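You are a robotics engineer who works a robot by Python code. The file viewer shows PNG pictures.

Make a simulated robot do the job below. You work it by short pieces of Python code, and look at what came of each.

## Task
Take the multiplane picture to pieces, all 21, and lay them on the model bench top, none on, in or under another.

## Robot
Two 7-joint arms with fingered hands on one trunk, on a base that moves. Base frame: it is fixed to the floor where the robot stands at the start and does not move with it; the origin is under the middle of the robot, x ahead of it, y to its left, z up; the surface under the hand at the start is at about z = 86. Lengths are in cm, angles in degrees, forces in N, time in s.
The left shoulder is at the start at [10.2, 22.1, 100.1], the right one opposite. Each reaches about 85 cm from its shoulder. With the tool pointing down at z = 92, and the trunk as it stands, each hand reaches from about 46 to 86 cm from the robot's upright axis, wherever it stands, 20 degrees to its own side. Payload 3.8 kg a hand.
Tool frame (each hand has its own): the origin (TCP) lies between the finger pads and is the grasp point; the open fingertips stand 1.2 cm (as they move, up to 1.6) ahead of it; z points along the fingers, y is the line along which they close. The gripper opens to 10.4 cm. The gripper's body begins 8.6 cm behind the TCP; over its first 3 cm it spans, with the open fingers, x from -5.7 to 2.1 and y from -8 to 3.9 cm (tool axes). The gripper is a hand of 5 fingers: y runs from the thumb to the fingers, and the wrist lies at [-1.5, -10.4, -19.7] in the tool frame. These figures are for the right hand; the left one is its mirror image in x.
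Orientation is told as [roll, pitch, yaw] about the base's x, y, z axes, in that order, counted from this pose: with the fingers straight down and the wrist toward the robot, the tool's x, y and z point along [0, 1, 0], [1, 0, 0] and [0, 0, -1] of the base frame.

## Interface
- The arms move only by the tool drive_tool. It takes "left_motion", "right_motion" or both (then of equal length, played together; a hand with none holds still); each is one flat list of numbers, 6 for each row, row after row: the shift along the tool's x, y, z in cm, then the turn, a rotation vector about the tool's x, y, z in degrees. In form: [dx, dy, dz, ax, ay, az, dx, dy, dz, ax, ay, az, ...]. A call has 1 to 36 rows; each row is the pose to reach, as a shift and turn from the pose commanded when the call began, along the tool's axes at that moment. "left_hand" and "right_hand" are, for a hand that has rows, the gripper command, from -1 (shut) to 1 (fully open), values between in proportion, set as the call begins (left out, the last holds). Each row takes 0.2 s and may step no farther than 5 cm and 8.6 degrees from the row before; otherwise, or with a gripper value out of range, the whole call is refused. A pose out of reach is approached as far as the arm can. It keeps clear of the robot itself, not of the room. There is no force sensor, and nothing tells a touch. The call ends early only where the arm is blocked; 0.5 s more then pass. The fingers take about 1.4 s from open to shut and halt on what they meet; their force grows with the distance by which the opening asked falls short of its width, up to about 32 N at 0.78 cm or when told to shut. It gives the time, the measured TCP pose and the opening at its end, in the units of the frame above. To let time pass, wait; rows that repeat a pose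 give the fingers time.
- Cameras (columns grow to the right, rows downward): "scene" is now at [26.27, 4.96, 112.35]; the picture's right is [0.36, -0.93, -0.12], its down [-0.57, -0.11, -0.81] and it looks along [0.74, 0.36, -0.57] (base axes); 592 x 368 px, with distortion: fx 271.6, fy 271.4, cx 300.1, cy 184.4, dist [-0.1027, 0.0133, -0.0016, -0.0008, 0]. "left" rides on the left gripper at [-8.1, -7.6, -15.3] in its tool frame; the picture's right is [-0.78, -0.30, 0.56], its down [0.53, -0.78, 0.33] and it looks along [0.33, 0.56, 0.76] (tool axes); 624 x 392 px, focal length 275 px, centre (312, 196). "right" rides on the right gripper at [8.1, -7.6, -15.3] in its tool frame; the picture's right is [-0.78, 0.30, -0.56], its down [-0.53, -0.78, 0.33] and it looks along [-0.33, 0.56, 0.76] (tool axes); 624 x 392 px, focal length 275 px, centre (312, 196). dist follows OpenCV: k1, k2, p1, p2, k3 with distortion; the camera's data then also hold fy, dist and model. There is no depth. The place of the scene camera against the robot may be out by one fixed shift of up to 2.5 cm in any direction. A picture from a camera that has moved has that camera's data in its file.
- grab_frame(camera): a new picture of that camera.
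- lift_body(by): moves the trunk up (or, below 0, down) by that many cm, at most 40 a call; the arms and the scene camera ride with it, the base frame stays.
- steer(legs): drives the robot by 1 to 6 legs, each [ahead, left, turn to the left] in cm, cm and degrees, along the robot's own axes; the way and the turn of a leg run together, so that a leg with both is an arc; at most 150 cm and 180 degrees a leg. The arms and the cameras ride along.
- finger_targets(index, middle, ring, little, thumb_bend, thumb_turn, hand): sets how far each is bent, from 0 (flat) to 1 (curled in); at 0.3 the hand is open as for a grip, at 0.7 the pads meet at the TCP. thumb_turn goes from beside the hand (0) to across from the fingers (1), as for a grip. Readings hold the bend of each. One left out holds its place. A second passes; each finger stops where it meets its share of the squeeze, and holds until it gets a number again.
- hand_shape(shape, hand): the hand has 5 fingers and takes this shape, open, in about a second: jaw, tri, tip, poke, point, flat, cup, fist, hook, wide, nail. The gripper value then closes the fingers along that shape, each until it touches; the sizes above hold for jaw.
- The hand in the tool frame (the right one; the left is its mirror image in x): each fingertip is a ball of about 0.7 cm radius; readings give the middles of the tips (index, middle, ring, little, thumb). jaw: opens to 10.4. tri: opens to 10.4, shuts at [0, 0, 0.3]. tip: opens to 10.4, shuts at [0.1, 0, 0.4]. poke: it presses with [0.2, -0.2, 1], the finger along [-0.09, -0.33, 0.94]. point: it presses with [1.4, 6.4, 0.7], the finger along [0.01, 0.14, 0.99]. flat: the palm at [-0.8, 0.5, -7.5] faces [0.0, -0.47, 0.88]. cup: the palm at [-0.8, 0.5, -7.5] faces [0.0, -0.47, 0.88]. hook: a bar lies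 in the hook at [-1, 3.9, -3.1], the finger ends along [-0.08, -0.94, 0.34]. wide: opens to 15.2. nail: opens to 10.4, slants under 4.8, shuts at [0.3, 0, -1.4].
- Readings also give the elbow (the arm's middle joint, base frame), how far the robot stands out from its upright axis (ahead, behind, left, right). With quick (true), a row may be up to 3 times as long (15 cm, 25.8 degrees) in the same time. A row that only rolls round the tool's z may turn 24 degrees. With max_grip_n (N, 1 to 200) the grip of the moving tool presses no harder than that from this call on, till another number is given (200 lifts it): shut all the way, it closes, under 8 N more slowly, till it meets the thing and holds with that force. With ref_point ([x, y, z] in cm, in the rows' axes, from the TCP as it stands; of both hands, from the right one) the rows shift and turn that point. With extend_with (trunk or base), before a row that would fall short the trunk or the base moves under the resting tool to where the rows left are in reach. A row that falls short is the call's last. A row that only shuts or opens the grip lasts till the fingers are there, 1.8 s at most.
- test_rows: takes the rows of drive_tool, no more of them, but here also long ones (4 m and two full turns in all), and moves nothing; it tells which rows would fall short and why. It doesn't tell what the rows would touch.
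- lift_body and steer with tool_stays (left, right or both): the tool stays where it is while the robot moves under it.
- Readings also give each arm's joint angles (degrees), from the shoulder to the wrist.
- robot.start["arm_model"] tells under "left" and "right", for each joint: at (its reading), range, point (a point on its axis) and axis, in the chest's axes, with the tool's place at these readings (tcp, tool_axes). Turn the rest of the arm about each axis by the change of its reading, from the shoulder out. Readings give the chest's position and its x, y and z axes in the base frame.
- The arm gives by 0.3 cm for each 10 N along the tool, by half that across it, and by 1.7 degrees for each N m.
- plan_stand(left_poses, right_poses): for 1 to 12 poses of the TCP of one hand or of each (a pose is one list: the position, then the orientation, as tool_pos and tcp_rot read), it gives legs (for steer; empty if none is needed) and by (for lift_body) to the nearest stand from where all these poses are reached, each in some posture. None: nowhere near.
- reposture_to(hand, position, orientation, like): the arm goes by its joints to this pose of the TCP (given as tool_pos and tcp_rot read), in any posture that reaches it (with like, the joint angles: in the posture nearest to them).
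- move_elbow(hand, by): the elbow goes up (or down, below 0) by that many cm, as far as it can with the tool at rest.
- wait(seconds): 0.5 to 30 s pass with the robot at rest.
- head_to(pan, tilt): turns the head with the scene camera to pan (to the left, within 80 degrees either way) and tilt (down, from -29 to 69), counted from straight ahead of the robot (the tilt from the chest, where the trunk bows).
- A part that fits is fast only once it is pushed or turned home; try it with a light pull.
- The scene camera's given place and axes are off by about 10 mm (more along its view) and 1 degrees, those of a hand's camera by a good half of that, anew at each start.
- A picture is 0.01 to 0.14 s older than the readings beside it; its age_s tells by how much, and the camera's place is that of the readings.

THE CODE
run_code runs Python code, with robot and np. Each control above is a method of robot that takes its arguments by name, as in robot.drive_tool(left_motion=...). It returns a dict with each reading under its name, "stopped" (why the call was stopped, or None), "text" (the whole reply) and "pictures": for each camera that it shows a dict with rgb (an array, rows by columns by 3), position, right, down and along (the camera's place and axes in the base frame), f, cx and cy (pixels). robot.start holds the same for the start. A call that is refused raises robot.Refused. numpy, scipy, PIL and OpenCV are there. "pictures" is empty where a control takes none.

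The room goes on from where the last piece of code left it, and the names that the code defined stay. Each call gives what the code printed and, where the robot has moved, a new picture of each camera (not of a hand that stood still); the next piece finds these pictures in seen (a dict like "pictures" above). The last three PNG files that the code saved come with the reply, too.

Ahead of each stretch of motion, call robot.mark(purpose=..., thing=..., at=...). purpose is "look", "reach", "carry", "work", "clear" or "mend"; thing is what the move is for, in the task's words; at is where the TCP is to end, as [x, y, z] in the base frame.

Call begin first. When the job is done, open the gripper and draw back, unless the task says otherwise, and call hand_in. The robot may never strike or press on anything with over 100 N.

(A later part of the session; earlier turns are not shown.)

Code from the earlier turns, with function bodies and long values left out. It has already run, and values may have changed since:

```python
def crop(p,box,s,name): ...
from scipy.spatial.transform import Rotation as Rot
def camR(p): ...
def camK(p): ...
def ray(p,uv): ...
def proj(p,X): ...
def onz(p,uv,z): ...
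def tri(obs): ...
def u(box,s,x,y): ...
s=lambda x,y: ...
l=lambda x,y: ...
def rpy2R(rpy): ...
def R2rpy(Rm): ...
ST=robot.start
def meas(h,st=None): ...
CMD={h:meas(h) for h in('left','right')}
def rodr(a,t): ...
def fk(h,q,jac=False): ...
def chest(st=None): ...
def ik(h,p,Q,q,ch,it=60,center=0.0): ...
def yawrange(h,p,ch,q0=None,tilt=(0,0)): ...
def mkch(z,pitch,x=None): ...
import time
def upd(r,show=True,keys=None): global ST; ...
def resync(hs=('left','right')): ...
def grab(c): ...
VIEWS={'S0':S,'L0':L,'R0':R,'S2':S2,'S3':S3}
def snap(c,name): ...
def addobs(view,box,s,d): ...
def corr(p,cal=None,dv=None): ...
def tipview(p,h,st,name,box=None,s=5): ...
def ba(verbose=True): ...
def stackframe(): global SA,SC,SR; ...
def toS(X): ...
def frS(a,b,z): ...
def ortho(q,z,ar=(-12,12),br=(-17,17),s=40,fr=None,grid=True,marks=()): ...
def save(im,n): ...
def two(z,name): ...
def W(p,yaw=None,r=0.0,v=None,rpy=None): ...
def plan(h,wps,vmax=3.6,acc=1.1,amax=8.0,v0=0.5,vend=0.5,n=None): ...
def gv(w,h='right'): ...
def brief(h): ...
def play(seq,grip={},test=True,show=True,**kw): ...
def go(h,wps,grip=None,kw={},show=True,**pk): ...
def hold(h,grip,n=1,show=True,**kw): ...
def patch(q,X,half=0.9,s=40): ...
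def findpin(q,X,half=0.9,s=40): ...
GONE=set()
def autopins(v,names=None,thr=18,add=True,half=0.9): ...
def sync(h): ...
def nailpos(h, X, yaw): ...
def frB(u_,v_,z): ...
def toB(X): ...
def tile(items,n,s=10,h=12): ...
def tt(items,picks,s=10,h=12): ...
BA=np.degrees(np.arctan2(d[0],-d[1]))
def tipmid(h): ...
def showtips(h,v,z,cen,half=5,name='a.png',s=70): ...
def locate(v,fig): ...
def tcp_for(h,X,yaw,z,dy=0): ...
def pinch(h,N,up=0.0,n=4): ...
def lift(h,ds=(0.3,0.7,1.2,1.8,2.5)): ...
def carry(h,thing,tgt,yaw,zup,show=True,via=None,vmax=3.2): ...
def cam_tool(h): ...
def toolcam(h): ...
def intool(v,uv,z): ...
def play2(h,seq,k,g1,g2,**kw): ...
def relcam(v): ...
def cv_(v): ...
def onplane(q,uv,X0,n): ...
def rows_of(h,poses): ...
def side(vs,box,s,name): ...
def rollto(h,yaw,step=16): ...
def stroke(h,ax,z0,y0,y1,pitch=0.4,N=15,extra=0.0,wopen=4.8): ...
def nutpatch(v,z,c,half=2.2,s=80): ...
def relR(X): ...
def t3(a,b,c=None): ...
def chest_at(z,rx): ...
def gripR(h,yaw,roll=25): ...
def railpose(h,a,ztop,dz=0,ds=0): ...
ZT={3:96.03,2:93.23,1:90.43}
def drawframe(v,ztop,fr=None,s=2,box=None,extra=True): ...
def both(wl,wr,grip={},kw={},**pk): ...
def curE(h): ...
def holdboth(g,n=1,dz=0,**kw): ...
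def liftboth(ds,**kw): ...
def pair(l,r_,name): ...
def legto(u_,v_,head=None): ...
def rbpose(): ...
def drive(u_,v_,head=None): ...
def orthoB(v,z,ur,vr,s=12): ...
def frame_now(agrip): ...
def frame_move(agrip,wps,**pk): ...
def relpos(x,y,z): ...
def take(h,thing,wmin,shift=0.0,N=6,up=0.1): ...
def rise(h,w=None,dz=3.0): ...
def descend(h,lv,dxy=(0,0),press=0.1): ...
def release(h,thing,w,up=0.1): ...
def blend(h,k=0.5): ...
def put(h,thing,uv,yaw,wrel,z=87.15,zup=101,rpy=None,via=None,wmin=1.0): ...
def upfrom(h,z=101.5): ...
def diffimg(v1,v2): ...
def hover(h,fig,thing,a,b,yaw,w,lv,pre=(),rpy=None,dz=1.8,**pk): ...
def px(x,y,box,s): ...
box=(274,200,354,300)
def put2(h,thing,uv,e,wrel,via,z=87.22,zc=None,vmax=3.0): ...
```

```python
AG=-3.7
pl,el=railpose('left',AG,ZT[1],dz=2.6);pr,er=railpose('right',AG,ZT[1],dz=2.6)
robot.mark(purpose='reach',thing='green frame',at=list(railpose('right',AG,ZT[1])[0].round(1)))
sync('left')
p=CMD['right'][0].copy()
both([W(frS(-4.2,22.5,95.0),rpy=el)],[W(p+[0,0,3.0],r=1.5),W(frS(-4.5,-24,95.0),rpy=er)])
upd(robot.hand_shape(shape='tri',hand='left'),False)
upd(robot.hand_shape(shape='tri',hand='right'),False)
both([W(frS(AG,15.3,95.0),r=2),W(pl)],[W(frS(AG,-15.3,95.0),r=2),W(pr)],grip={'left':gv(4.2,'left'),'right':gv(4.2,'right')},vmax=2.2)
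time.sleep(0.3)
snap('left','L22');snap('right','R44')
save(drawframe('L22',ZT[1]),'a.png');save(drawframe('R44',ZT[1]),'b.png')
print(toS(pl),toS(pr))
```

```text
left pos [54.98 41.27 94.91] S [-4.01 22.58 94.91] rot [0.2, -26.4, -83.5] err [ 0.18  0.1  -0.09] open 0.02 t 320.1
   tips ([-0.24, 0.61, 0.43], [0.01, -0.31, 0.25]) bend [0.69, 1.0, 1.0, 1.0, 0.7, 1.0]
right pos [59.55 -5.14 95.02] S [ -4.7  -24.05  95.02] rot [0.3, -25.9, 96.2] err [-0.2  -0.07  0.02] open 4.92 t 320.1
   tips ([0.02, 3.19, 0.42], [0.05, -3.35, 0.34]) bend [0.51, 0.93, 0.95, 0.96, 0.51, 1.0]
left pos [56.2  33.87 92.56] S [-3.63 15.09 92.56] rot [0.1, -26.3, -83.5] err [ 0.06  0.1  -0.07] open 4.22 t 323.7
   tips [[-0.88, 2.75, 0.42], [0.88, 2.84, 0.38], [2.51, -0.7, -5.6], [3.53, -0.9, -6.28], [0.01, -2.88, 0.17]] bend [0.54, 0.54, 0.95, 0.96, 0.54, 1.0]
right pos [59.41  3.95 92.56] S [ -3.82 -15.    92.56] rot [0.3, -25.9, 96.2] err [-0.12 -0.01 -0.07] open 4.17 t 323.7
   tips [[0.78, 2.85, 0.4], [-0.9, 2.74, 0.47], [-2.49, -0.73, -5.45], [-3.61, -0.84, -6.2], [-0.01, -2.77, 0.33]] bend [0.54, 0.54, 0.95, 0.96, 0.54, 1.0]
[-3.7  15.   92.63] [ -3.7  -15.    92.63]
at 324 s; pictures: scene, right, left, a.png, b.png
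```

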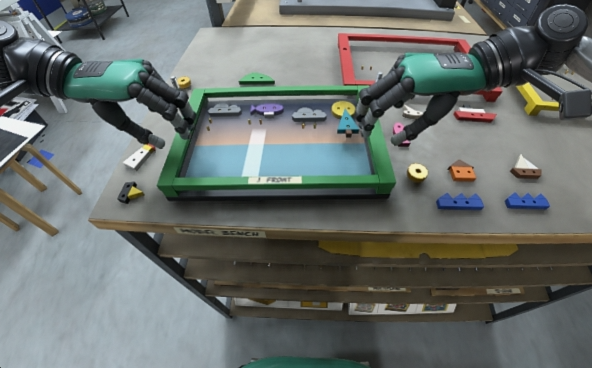

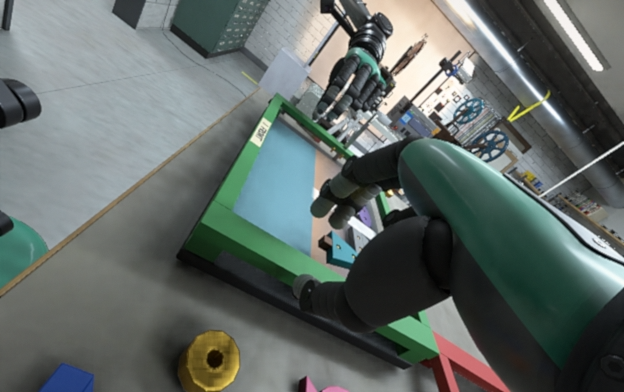

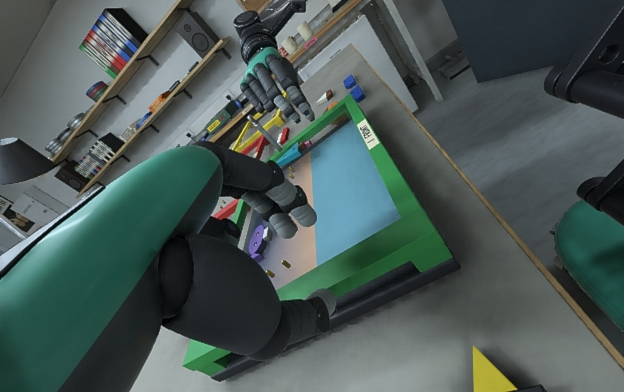

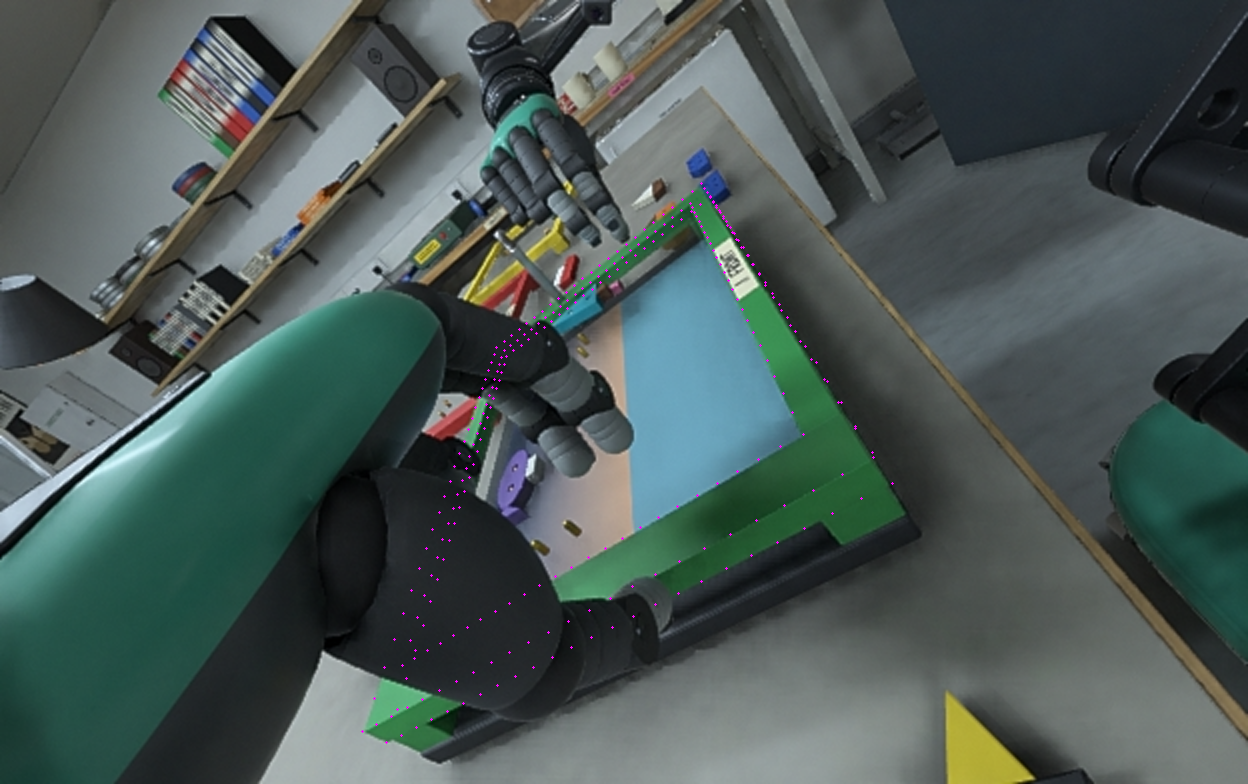

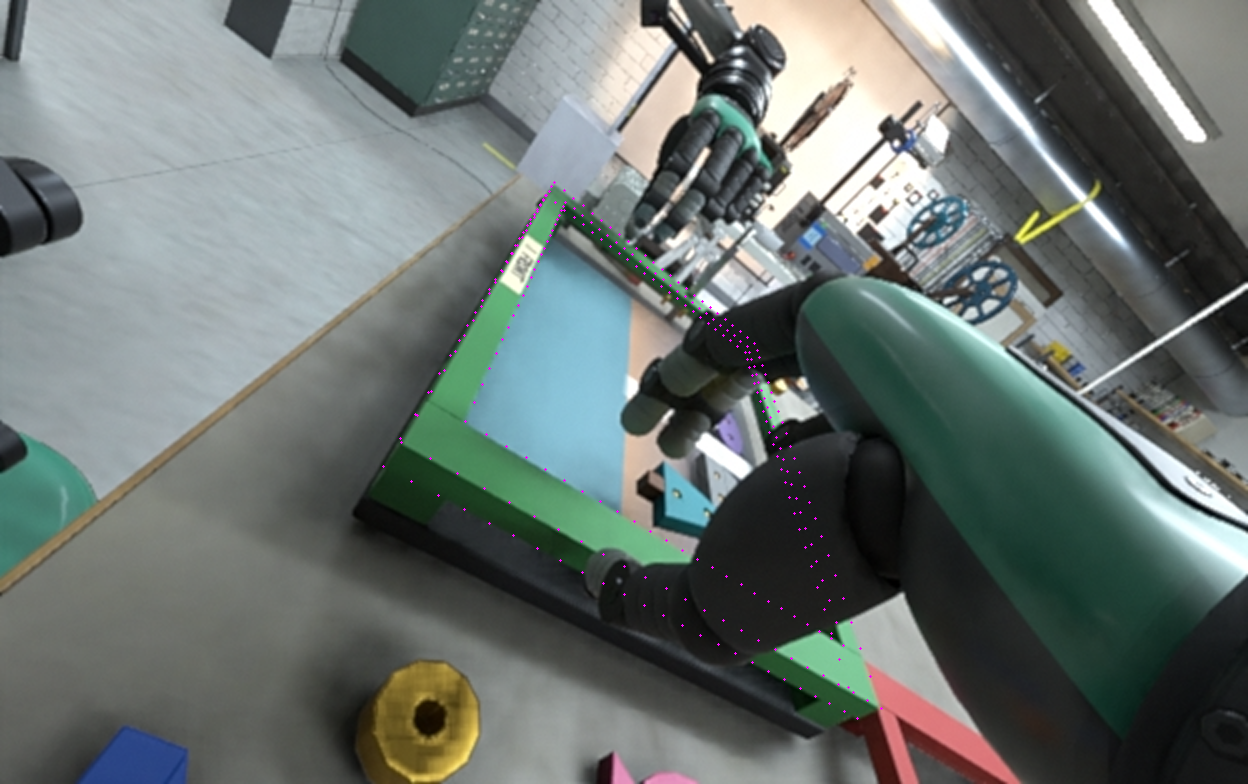

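```python
pl,el=railpose('left',AG,ZT[1],dz=-0.05);pr,er=railpose('right',AG,ZT[1],dz=-0.05)
both([W(pl+[0,0,1],r=0.3),W(pl,v=0.5)],[W(pr+[0,0,1],r=0.3),W(pr,v=0.5)],vend=0.25,v0=0.3)
assert max(ST['left_tool_pos'][2],ST['right_tool_pos'][2])<pl[2]+0.3
robot.mark(purpose='work',thing='green frame',at=list((pr+[0,0,12.5]).round(1)))
holdboth(-1,max_grip_n=28)
print(ST['left_opening'],ST['right_opening'])
assert min(ST['left_opening'],ST['right_opening'])>1.3
liftboth((0.2,0.5,0.85,1.2))
time.sleep(0.3)
snap('left','L23');snap('right','R45')
save(drawframe('L23',ZT[1]+1.2),'a.png');save(drawframe('R45',ZT[1]+1.2),'b.png')
```

```text
left pos [56.28 33.98 89.92] S [-3.54 15.19 89.92] rot [0.1, -26.3, -83.5] err [ 0.14  0.21 -0.06] open 4.2 t 324.9
   tips [[-0.88, 2.75, 0.42], [0.88, 2.84, 0.38], [2.55, -0.79, -5.5], [3.59, -0.81, -6.19], [0.01, -2.88, 0.17]] bend [0.54, 0.54, 0.95, 0.96, 0.54, 1.0]
right pos [59.46  3.92 89.93] S [ -3.77 -15.04  89.93] rot [0.3, -26.0, 96.3] err [-0.07 -0.04 -0.05] open 4.23 t 324.9
   tips [[0.78, 2.85, 0.4], [-0.9, 2.74, 0.47], [-2.49, -0.73, -5.45], [-3.61, -0.84, -6.2], [-0.04, -2.89, 0.28]] bend [0.54, 0.54, 0.95, 0.96, 0.53, 1.0]
left pos [56.28 33.95 89.91] S [-3.55 15.16 89.91] rot [0.0, -26.4, -83.5] err [ 0.14  0.18 -0.07] open 1.93 t 326.6
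   tips [[-0.86, 1.69, 0.39], [0.81, 1.79, 0.43], [2.53, -0.75, -6.01], [3.6, -0.73, -6.42], [-0.1, -1.59, 0.19]] bend [0.62, 0.62, 0.98, 0.99, 0.63, 1.0]
right pos [59.44  3.95 89.95] S [ -3.79 -15.    89.95] rot [0.3, -26.0, 96.2] err [-0.09 -0.01 -0.03] open 1.79 t 326.6
   tips [[0.97, 1.49, 0.48], [-1.0, 1.62, 0.3], [-2.5, -0.66, -6.02], [-3.59, -0.91, -6.48], [0.01, -1.75, 0.19]] bend [0.63, 0.64, 0.98, 0.99, 0.62, 1.0]
1.93 1.79
left pos [56.32 33.82 91.1 ] S [-3.52 15.03 91.1 ] rot [-0.1, -26.2, -83.4] err [ 0.18  0.05 -0.08] open 1.84 t 327.9
   tips [[-0.8, 1.67, 0.38], [0.89, 1.73, 0.45], [2.48, -0.45, -6.61], [3.69, -0.54, -7.09], [-0.1, -1.59, 0.19]] bend [0.62, 0.62, 1.0, 1.0, 0.63, 1.0]
right pos [59.36  4.02 91.18] S [ -3.86 -14.93  91.18] rot [0.5, -25.9, 96.2] err [-0.17  0.06  0.  ] open 1.73 t 327.9
   tips [[0.76, 1.57, 0.36], [-1.14, 1.54, 0.41], [-2.44, -0.5, -6.51], [-3.69, -0.55, -7.04], [0.01, -1.77, 0.17]] bend [0.64, 0.64, 1.0, 1.0, 0.62, 1.0]
at 328 s; pictures: scene, right, left, a.png, b.png
```

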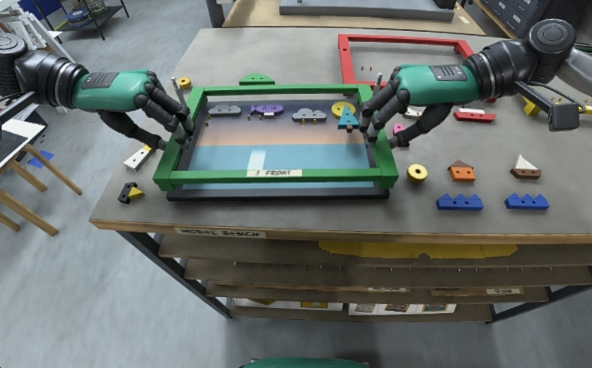

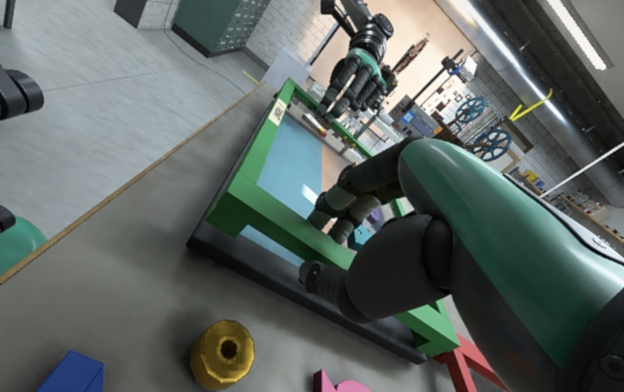

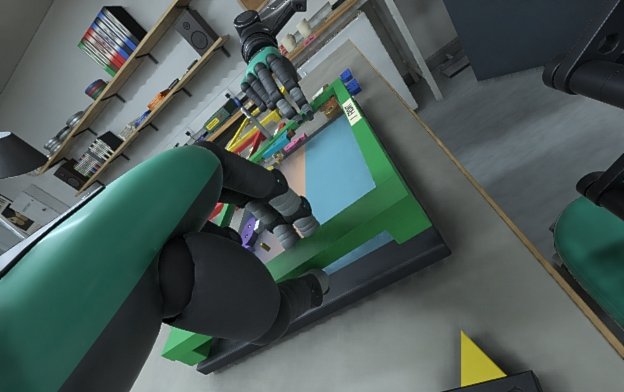

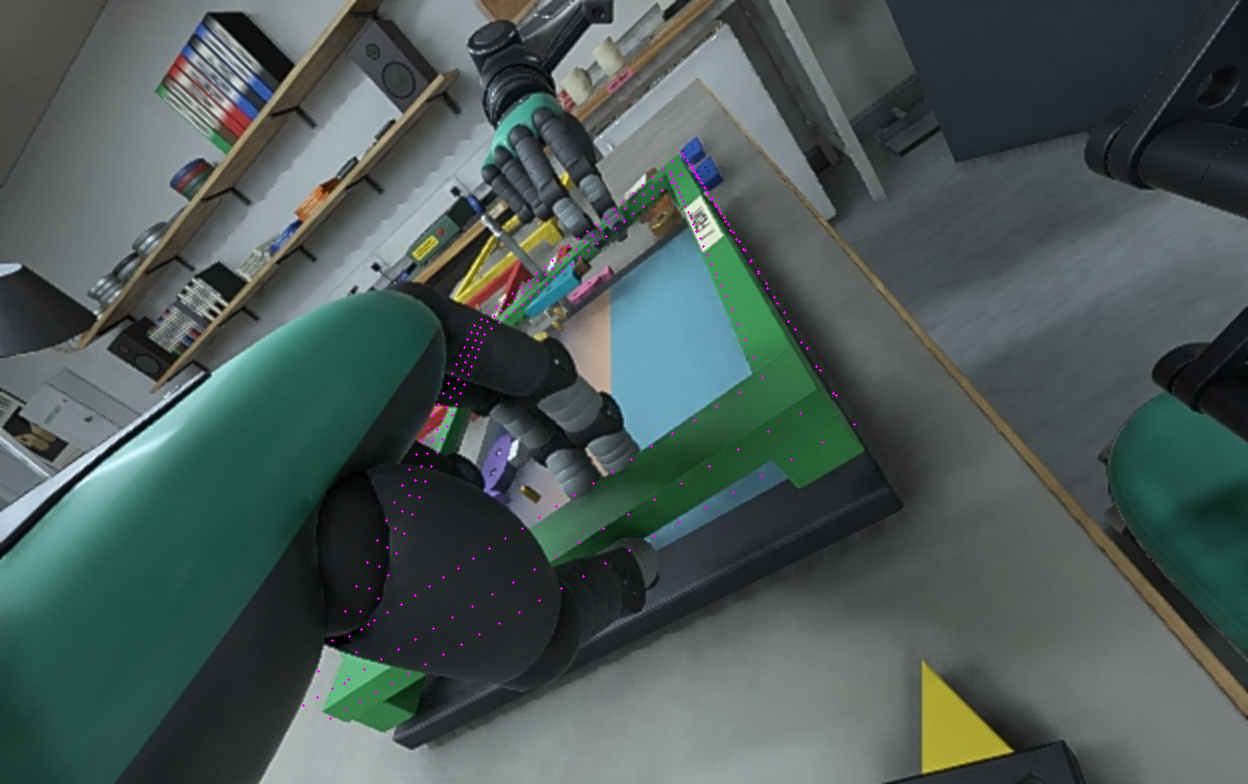

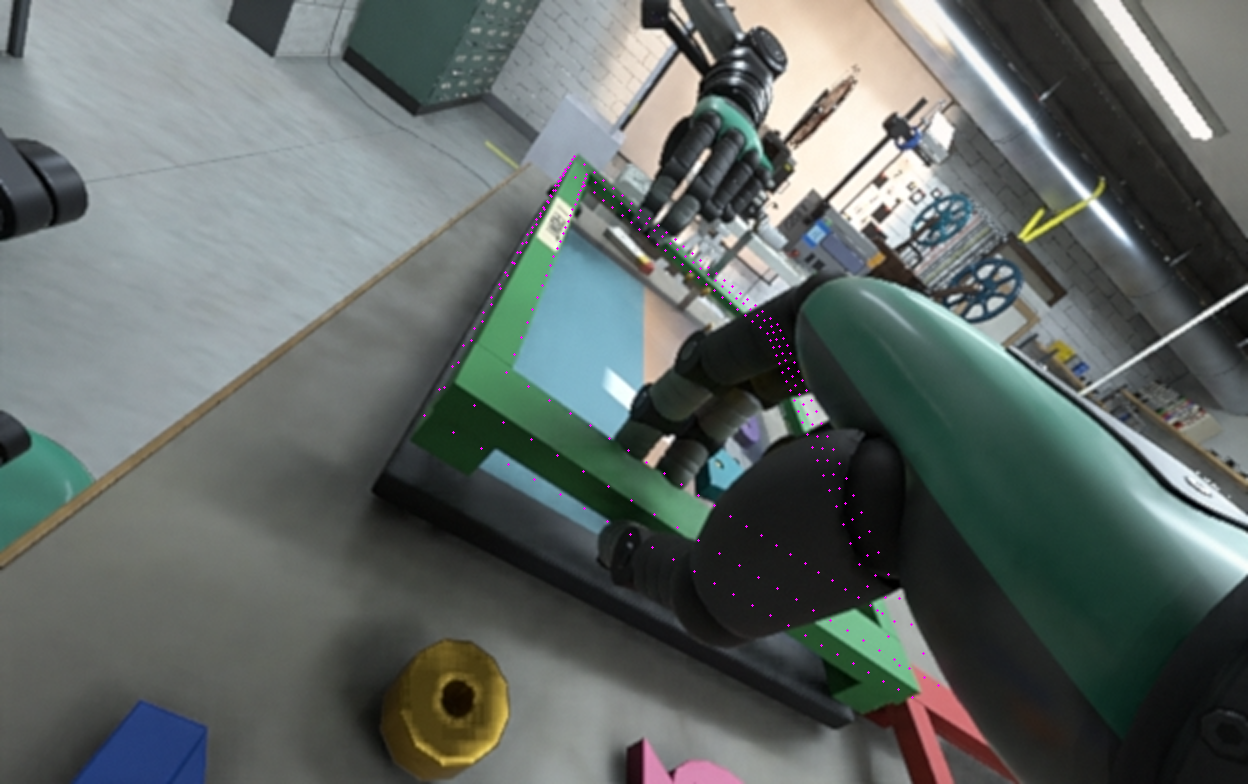

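```python
liftboth((0.4,1.0,1.7,2.4,3.1,3.8,4.4,4.8))
time.sleep(0.3)
snap('left','L24');snap('right','R46')
save(drawframe('L24',ZT[1]+6.0),'a.png');save(drawframe('R46',ZT[1]+6.0),'b.png')
```

```text
left pos [56.13 33.83 96.06] S [-3.71 15.06 96.06] rot [-0.1, -26.2, -83.4] err [-0.01  0.06  0.08] open 1.83 t 329.9
   tips [[-0.8, 1.67, 0.38], [0.89, 1.73, 0.45], [2.48, -0.45, -6.61], [3.69, -0.54, -7.09], [-0.1, -1.59, 0.19]] bend [0.62, 0.62, 1.0, 1.0, 0.63, 1.0]
right pos [59.32  4.02 95.95] S [ -3.9  -14.92  95.95] rot [0.6, -25.9, 96.2] err [-0.21  0.06 -0.03] open 1.73 t 329.9
   tips [[0.76, 1.57, 0.36], [-1.14, 1.54, 0.41], [-2.47, -0.43, -6.56], [-3.69, -0.55, -7.04], [-0.1, -1.86, 0.22]] bend [0.64, 0.64, 1.0, 1.0, 0.62, 1.0]
at 330 s; pictures: scene, right, left, a.png, b.png
```

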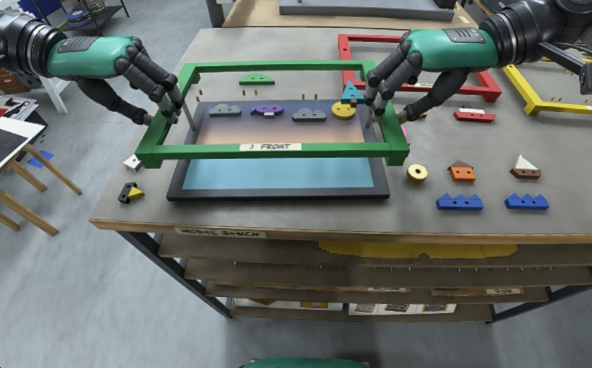

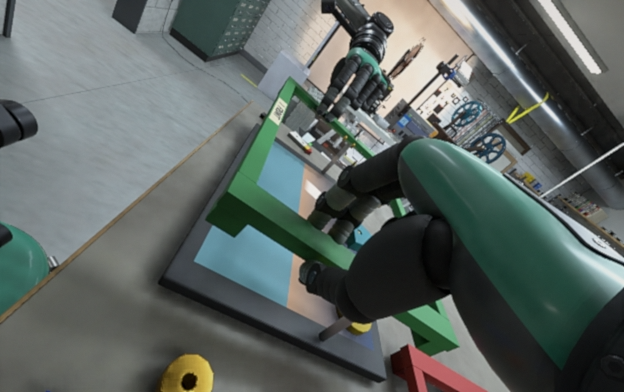

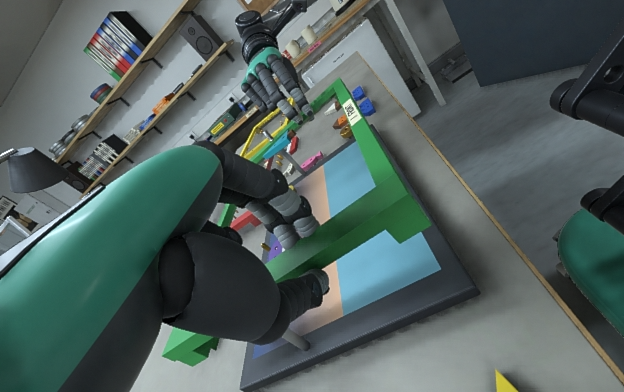

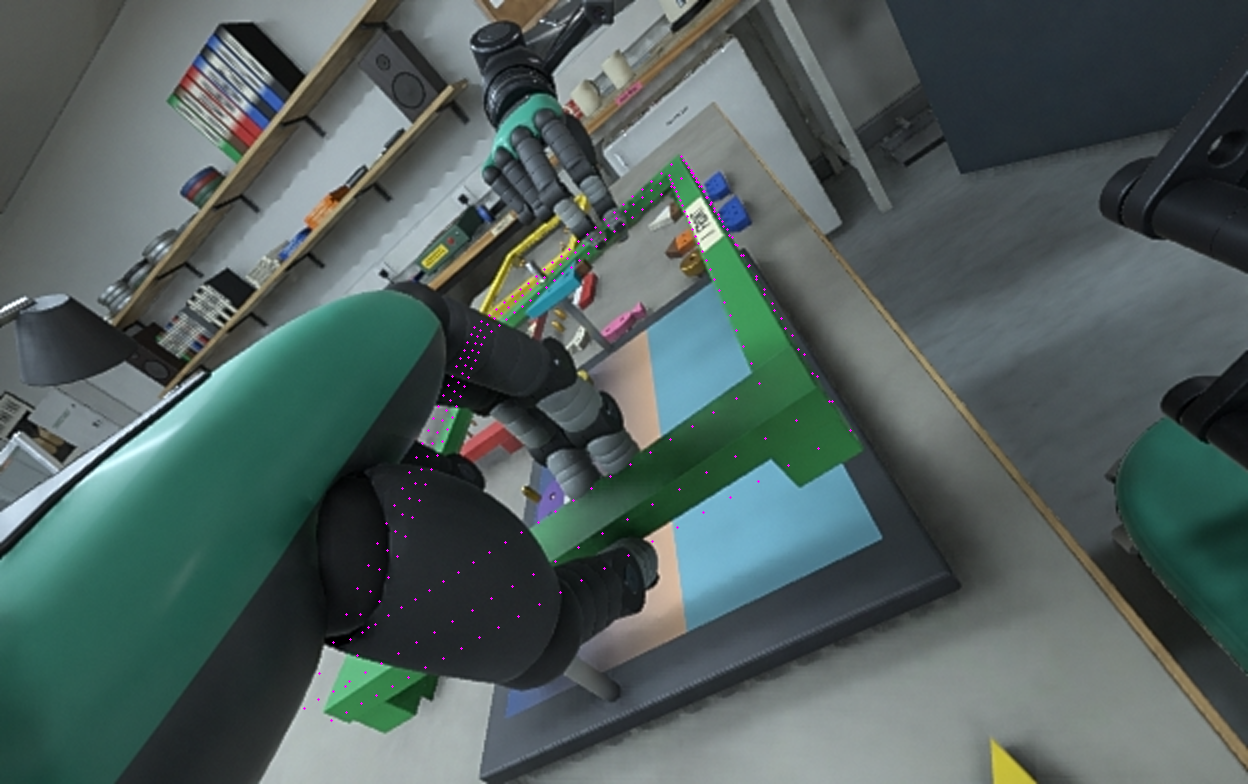

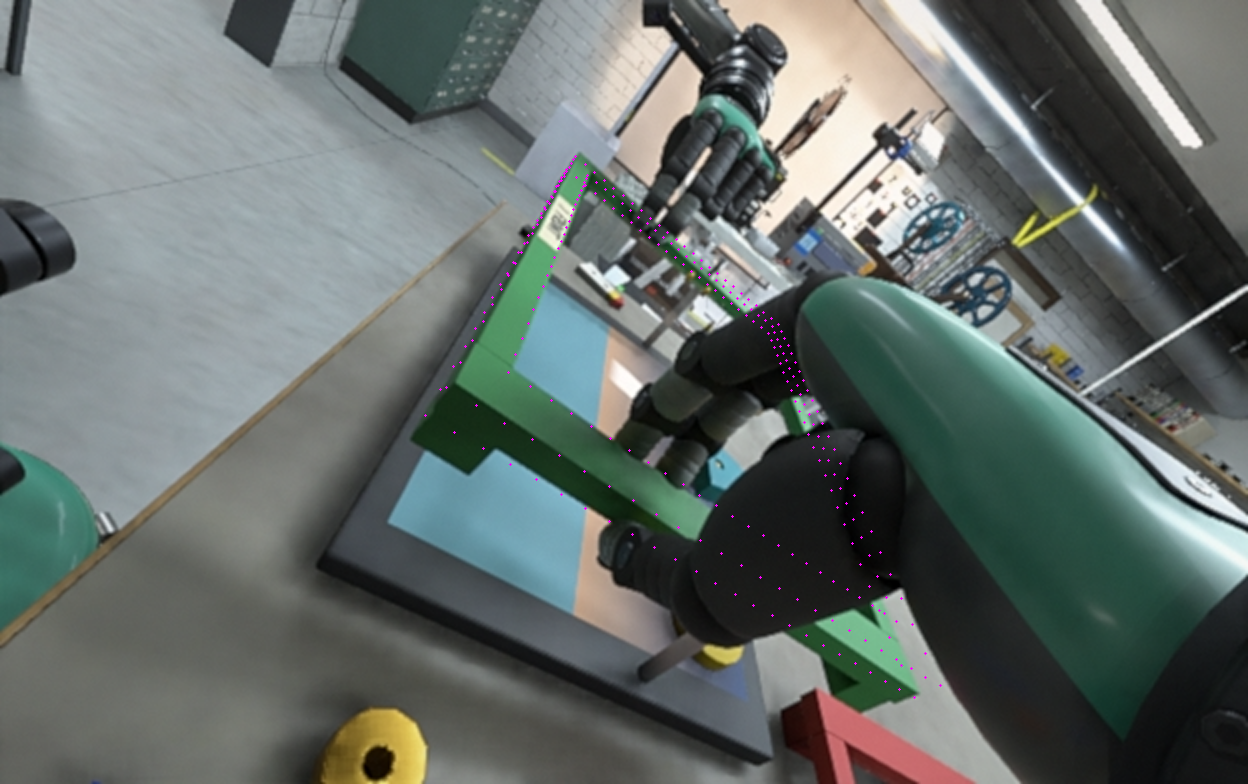

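```python
liftboth((0.4,1.0,1.7,2.4,3.2,4.1,5.0,5.8,6.3))
time.sleep(0.3)
snap('left','L25');snap('right','R47');snap('scene','S22')
save(drawframe('L25',ZT[1]+12.3),'a.png');save(drawframe('R47',ZT[1]+12.3),'b.png')
c,yaw=frame_now(AG);print(toB(c),yaw,toB(ST['robot x, y, heading'][:2]),ST['stands out'],ST['left_elbow'],ST['right_elbow'])
```

```text
left pos [ 56.21  33.91 102.08] S [ -3.62  15.13 102.08] rot [-0.2, -26.3, -83.3] err [ 0.07  0.14 -0.2 ] open 1.8 t 332.6
   tips [[-0.8, 1.67, 0.38], [0.98, 1.67, 0.34], [2.48, -0.45, -6.61], [3.69, -0.54, -7.09], [-0.1, -1.63, 0.25]] bend [0.62, 0.62, 1.0, 1.0, 0.63, 1.0]
right pos [ 59.45   4.03 102.29] S [ -3.77 -14.93 102.29] rot [0.5, -25.7, 96.2] err [-0.08  0.07  0.01] open 1.69 t 332.6
   tips [[0.76, 1.57, 0.36], [-0.88, 1.58, 0.41], [-2.47, -0.43, -6.56], [-3.69, -0.55, -7.04], [-0.13, -1.6, 0.18]] bend [0.64, 0.63, 1.0, 1.0, 0.62, 1.0]
[15.32 27.37] 6.4741024327876096 [-34.92  34.63] [55.2, 37.7, 56.3, 52.6] [23.77, 59.88, 113.83] [38.25, -34.44, 108.96]
at 333 s; pictures: scene, right, left, a.png, b.png
```

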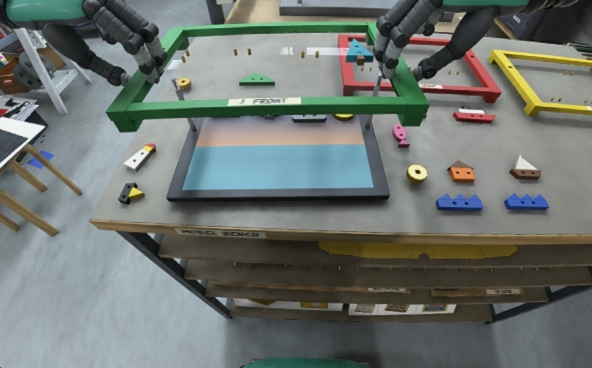

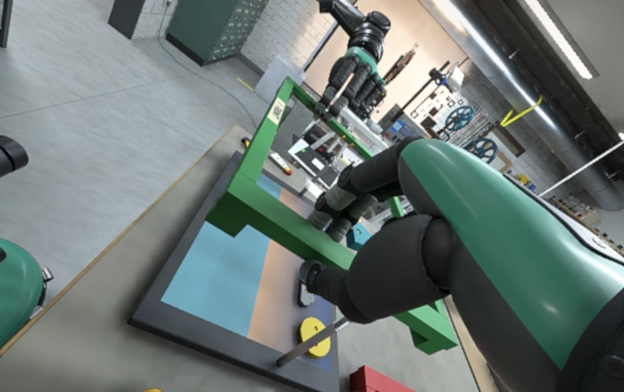

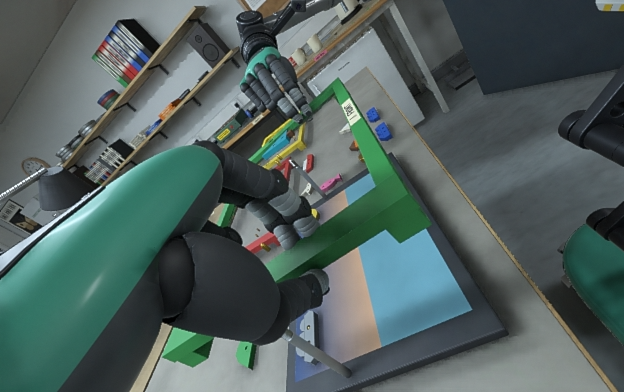

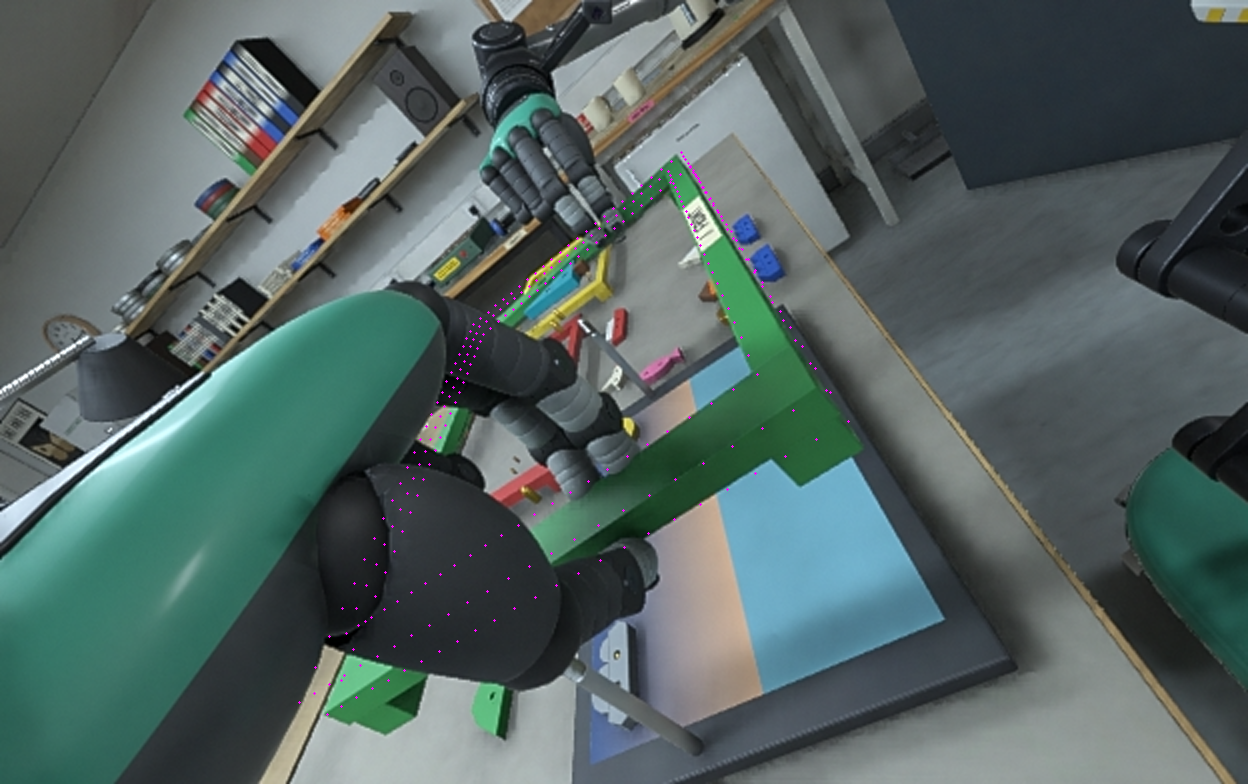

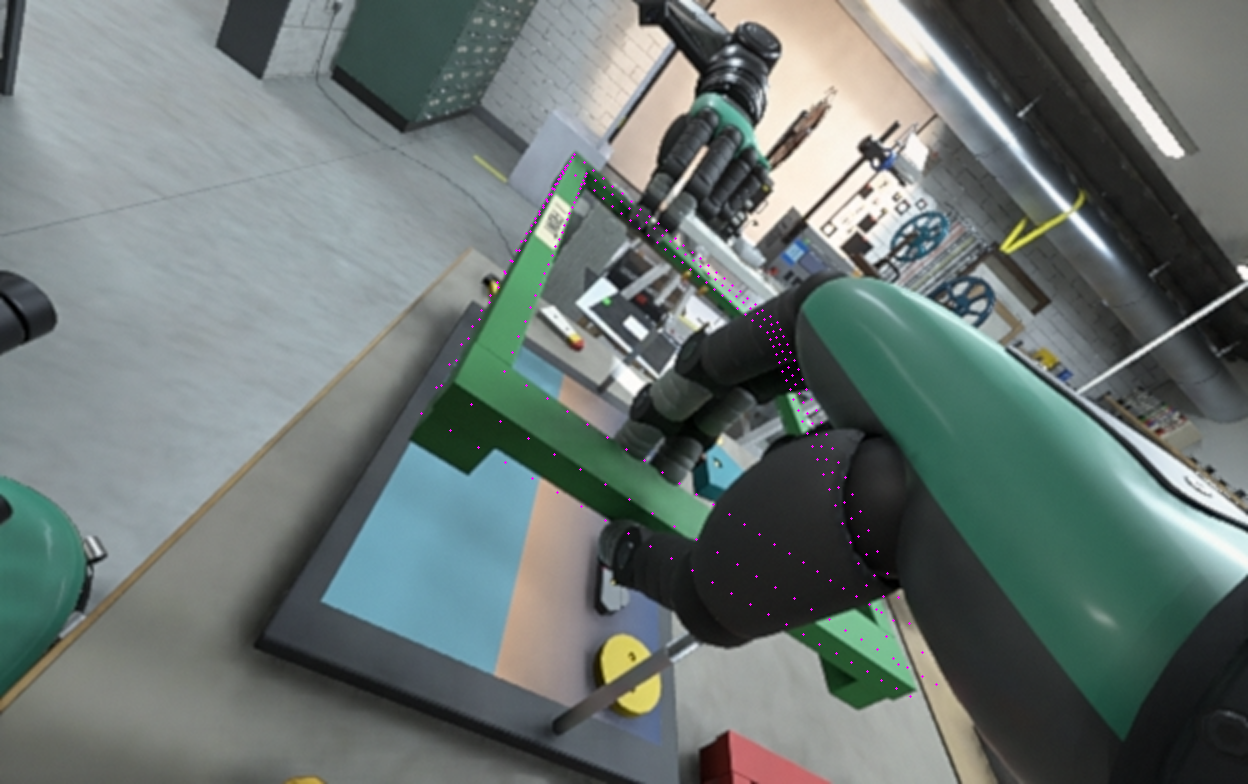

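```python
q=cv_('L25')
def floor(q,uv,z=0):
    o,d=ray(q,uv);return o+d*(z-o[2])/d[2]
for uv in[(895,222),(848,237),(968,188),(1248,125)]:
    print(uv,toB(floor(q,(uv[0]/2,uv[1]/2))))
# reach test in the present stand, for the same robot-relative motion
def rel_test(ur,vr,uf,vf,z):
    rb=toB(ST['robot x, y, heading'][:2]);c,yaw=frame_now(AG)
    tgt=frB(uf-ur+rb[0],vf-vr+rb[1],z);a={}
    for h in('left','right'):
        p=tgt+Rot.from_euler('z',BA-yaw,degrees=True).as_matrix()@(CMD[h][0]-c);e=curE(h)+[0,0,BA-yaw]
        a[h+'_motion']=rows_of(h,[(p,rpy2R(e))])
    print(ur,vr,robot.test_rows(**a)['text'][:400])
rel_test(-37,93,12.3,92.3,88.2);rel_test(-35,93,12.3,92.3,88.2)
```

```text
(895, 222) [-32.62 204.66]
(848, 237) [-17.53 215.02]
(968, 188) [-55.55 197.13]
(1248, 125) [-99.79 150.04]
-37 93 every row is in reach
left fingertips at the last pose, as now bent (base frame): [[55.7, 25.7, 88.5], [57.4, 25.8, 88.5], [58.7, 30.9, 93.9], [59.9, 31.3, 94.2], [56.3, 28.8, 87.2]]
right fingertips at the last pose, as now bent (base frame): [[57.1, -1.0, 88.6], [58.8, -0.8, 88.6], [60.7, -5.6, 93.9], [61.9, -5.8, 94.3], [58.2, -3.9, 87.3]]
-35 93 every row is in reach
left fingertips at the last pose, as now bent (base frame): [[53.7, 25.6, 88.5], [55.4, 25.7, 88.5], [56.7, 30.7, 93.9], [57.9, 31.2, 94.3], [54.3, 28.6, 87.2]]
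right fingertips at the last pose, as now bent (base frame): [[55.1, -1.2, 88.6], [56.8, -1.0, 88.6], [58.7, -5.7, 93.9], [59.9, -5.9, 94.3], [56.2, -4.1, 87.3]]
at 333 s; pictures: scene
```

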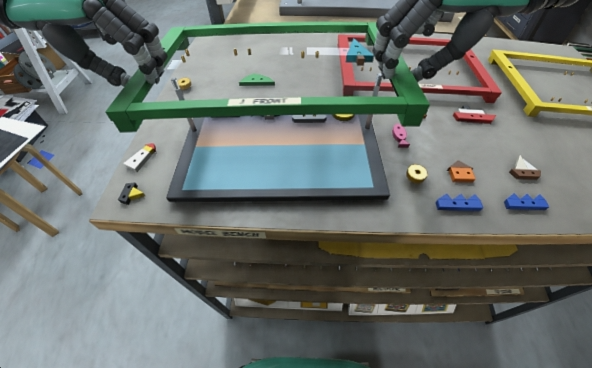

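```python
robot.mark(purpose='carry',thing='green frame',at=list(frB(12.3+AG,92.3+15,88.3).round(1)))
drive(-36,91.5)
assert min(ST['left_opening'],ST['right_opening'])>1.3
time.sleep(0.3)
snap('scene','S23');snap('left','L26');snap('right','R48')
c,yaw=frame_now(AG);print(toB(c),yaw)
save(orthoB('S23',85.95,(-3,40),(55,115),16),'a.png')
save(orthoB('R48',85.95,(-3,40),(55,115),16),'b.png')
save(orthoB('L26',85.95,(-3,40),(55,115),16),'c.png')
```

```text
leg [-1.18, -56.87, -0.2]
robot [13.84, -48.34, 3.5] [-36.28  92.05] stopped None
left pos [ 58.71 -23.75 102.12] S [ -7.64 -42.44 102.12] rot [0.0, -26.2, -83.4] err [0. 0. 0.] open 1.76 t 336.5
   tips [[-0.8, 1.67, 0.38], [0.98, 1.67, 0.34], [2.48, -0.45, -6.61], [3.69, -0.54, -7.09], [-0.02, -1.62, 0.29]] bend [0.62, 0.62, 1.0, 1.0, 0.63, 1.0]
right pos [ 61.84 -53.54 102.12] S [ -7.89 -72.4  102.12] rot [0.4, -25.9, 95.9] err [0. 0. 0.] open 1.69 t 336.5
   tips [[0.76, 1.57, 0.36], [-0.88, 1.58, 0.41], [-2.47, -0.43, -6.56], [-3.69, -0.55, -7.04], [-0.13, -1.6, 0.18]] bend [0.64, 0.63, 1.0, 1.0, 0.62, 1.0]
[14.35 84.96] 5.997992737041216
at 337 s; pictures: scene, right, left, a.png, b.png, c.png
```

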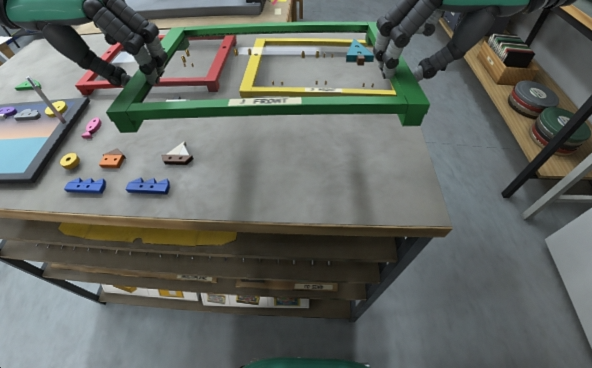

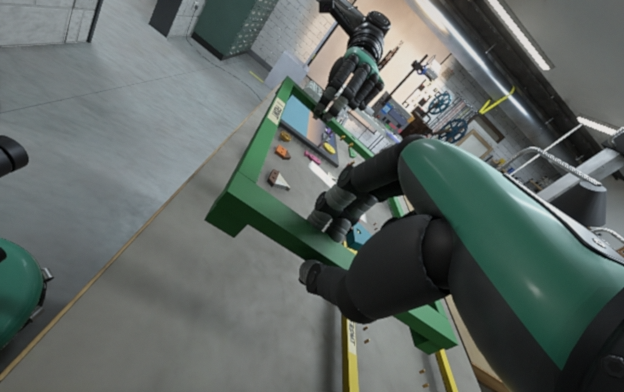

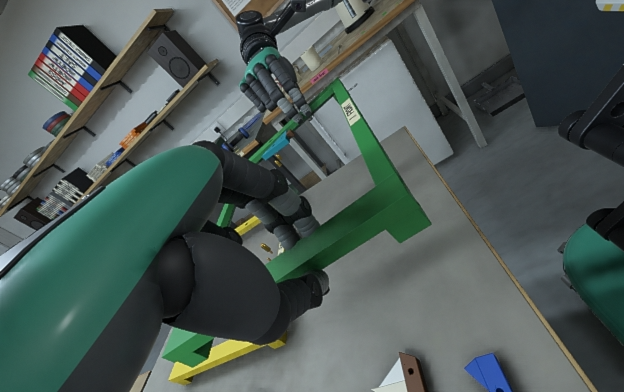

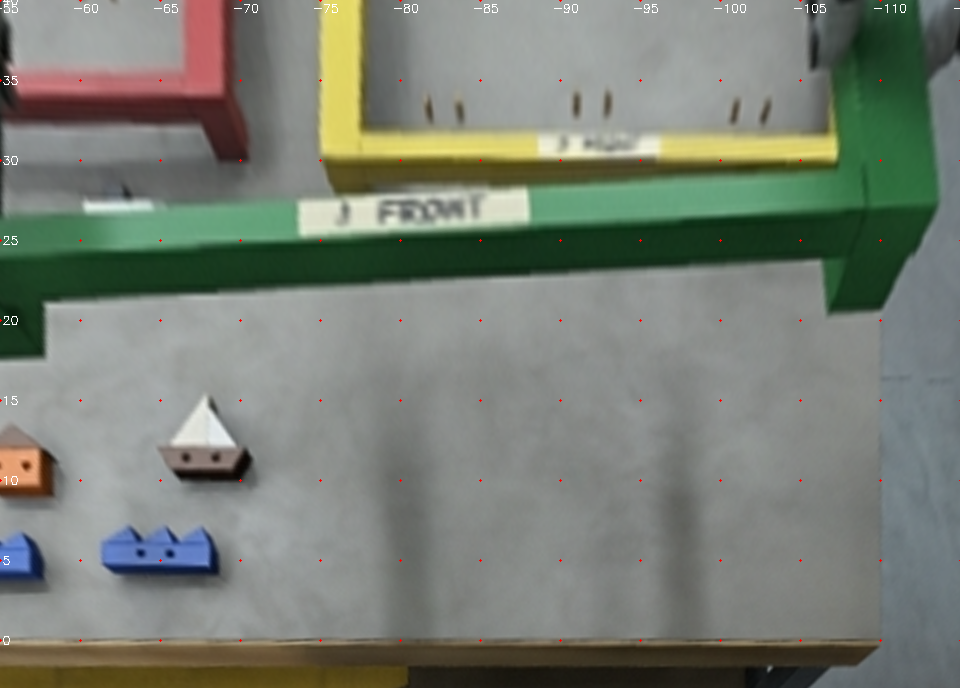

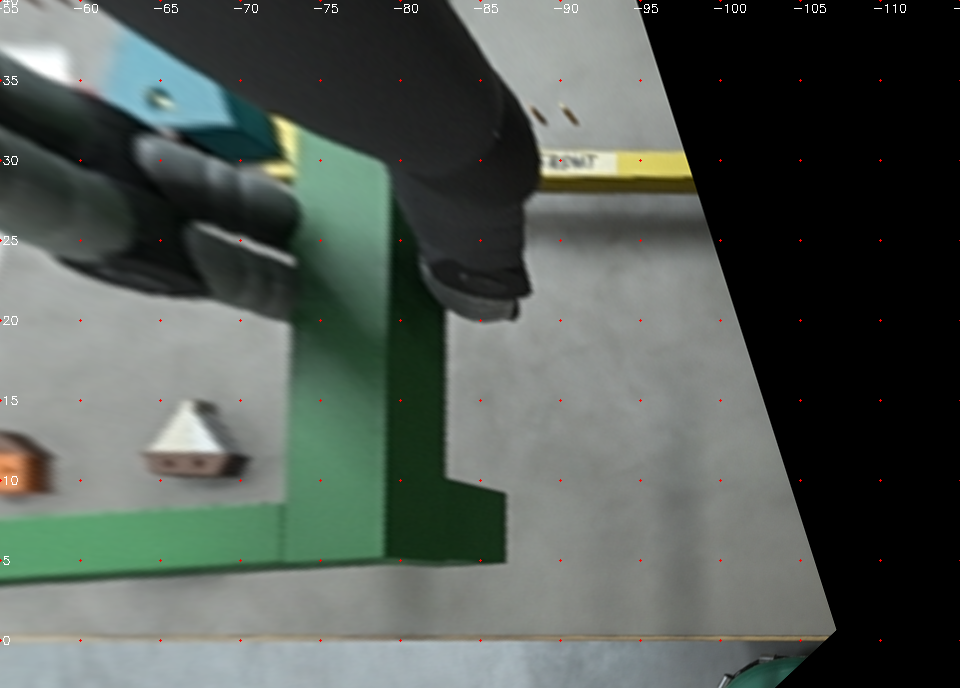

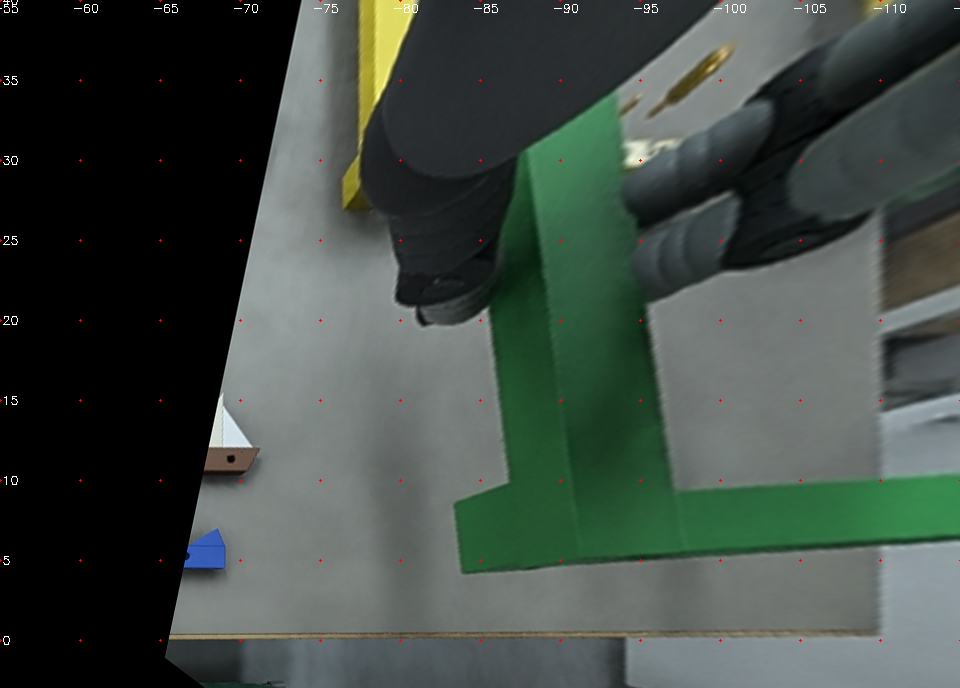

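```python
frame_move(AG,[W(frB(13.3,92.0,97.5),yaw=BA,r=4),W(frB(13.3,92.0,89.5))],vmax=2.3,acc=0.6,vend=0.4,v0=0.3)
time.sleep(0.3)
snap('scene','S24');snap('left','L27');snap('right','R49')
c,yaw=frame_now(AG);print(toB(c),yaw)
save(orthoB('S24',85.95,(-3,40),(55,115),16),'a.png')
```

```text
left pos [ 58.55 -30.49  89.52] S [ -8.56 -49.12  89.52] rot [-0.1, -26.3, -85.9] err [-0.2   0.13  0.02] open 1.76 t 339.0
   tips [[-0.8, 1.67, 0.38], [0.98, 1.67, 0.34], [2.48, -0.45, -6.61], [3.69, -0.54, -7.09], [-0.02, -1.62, 0.29]] bend [0.62, 0.62, 1.0, 1.0, 0.63, 1.0]
right pos [ 60.48 -60.46  89.57] S [-10.02 -79.12  89.57] rot [0.5, -25.7, 93.2] err [-0.04  0.06  0.07] open 1.68 t 339.0
   tips [[0.76, 1.59, 0.35], [-1.0, 1.53, 0.39], [-2.47, -0.43, -6.56], [-3.69, -0.55, -7.04], [-0.13, -1.6, 0.18]] bend [0.63, 0.63, 1.0, 1.0, 0.62, 1.0]
[13.3 92. ] 3.3967881421832673
at 339 s; pictures: scene, right, left, a.png
```

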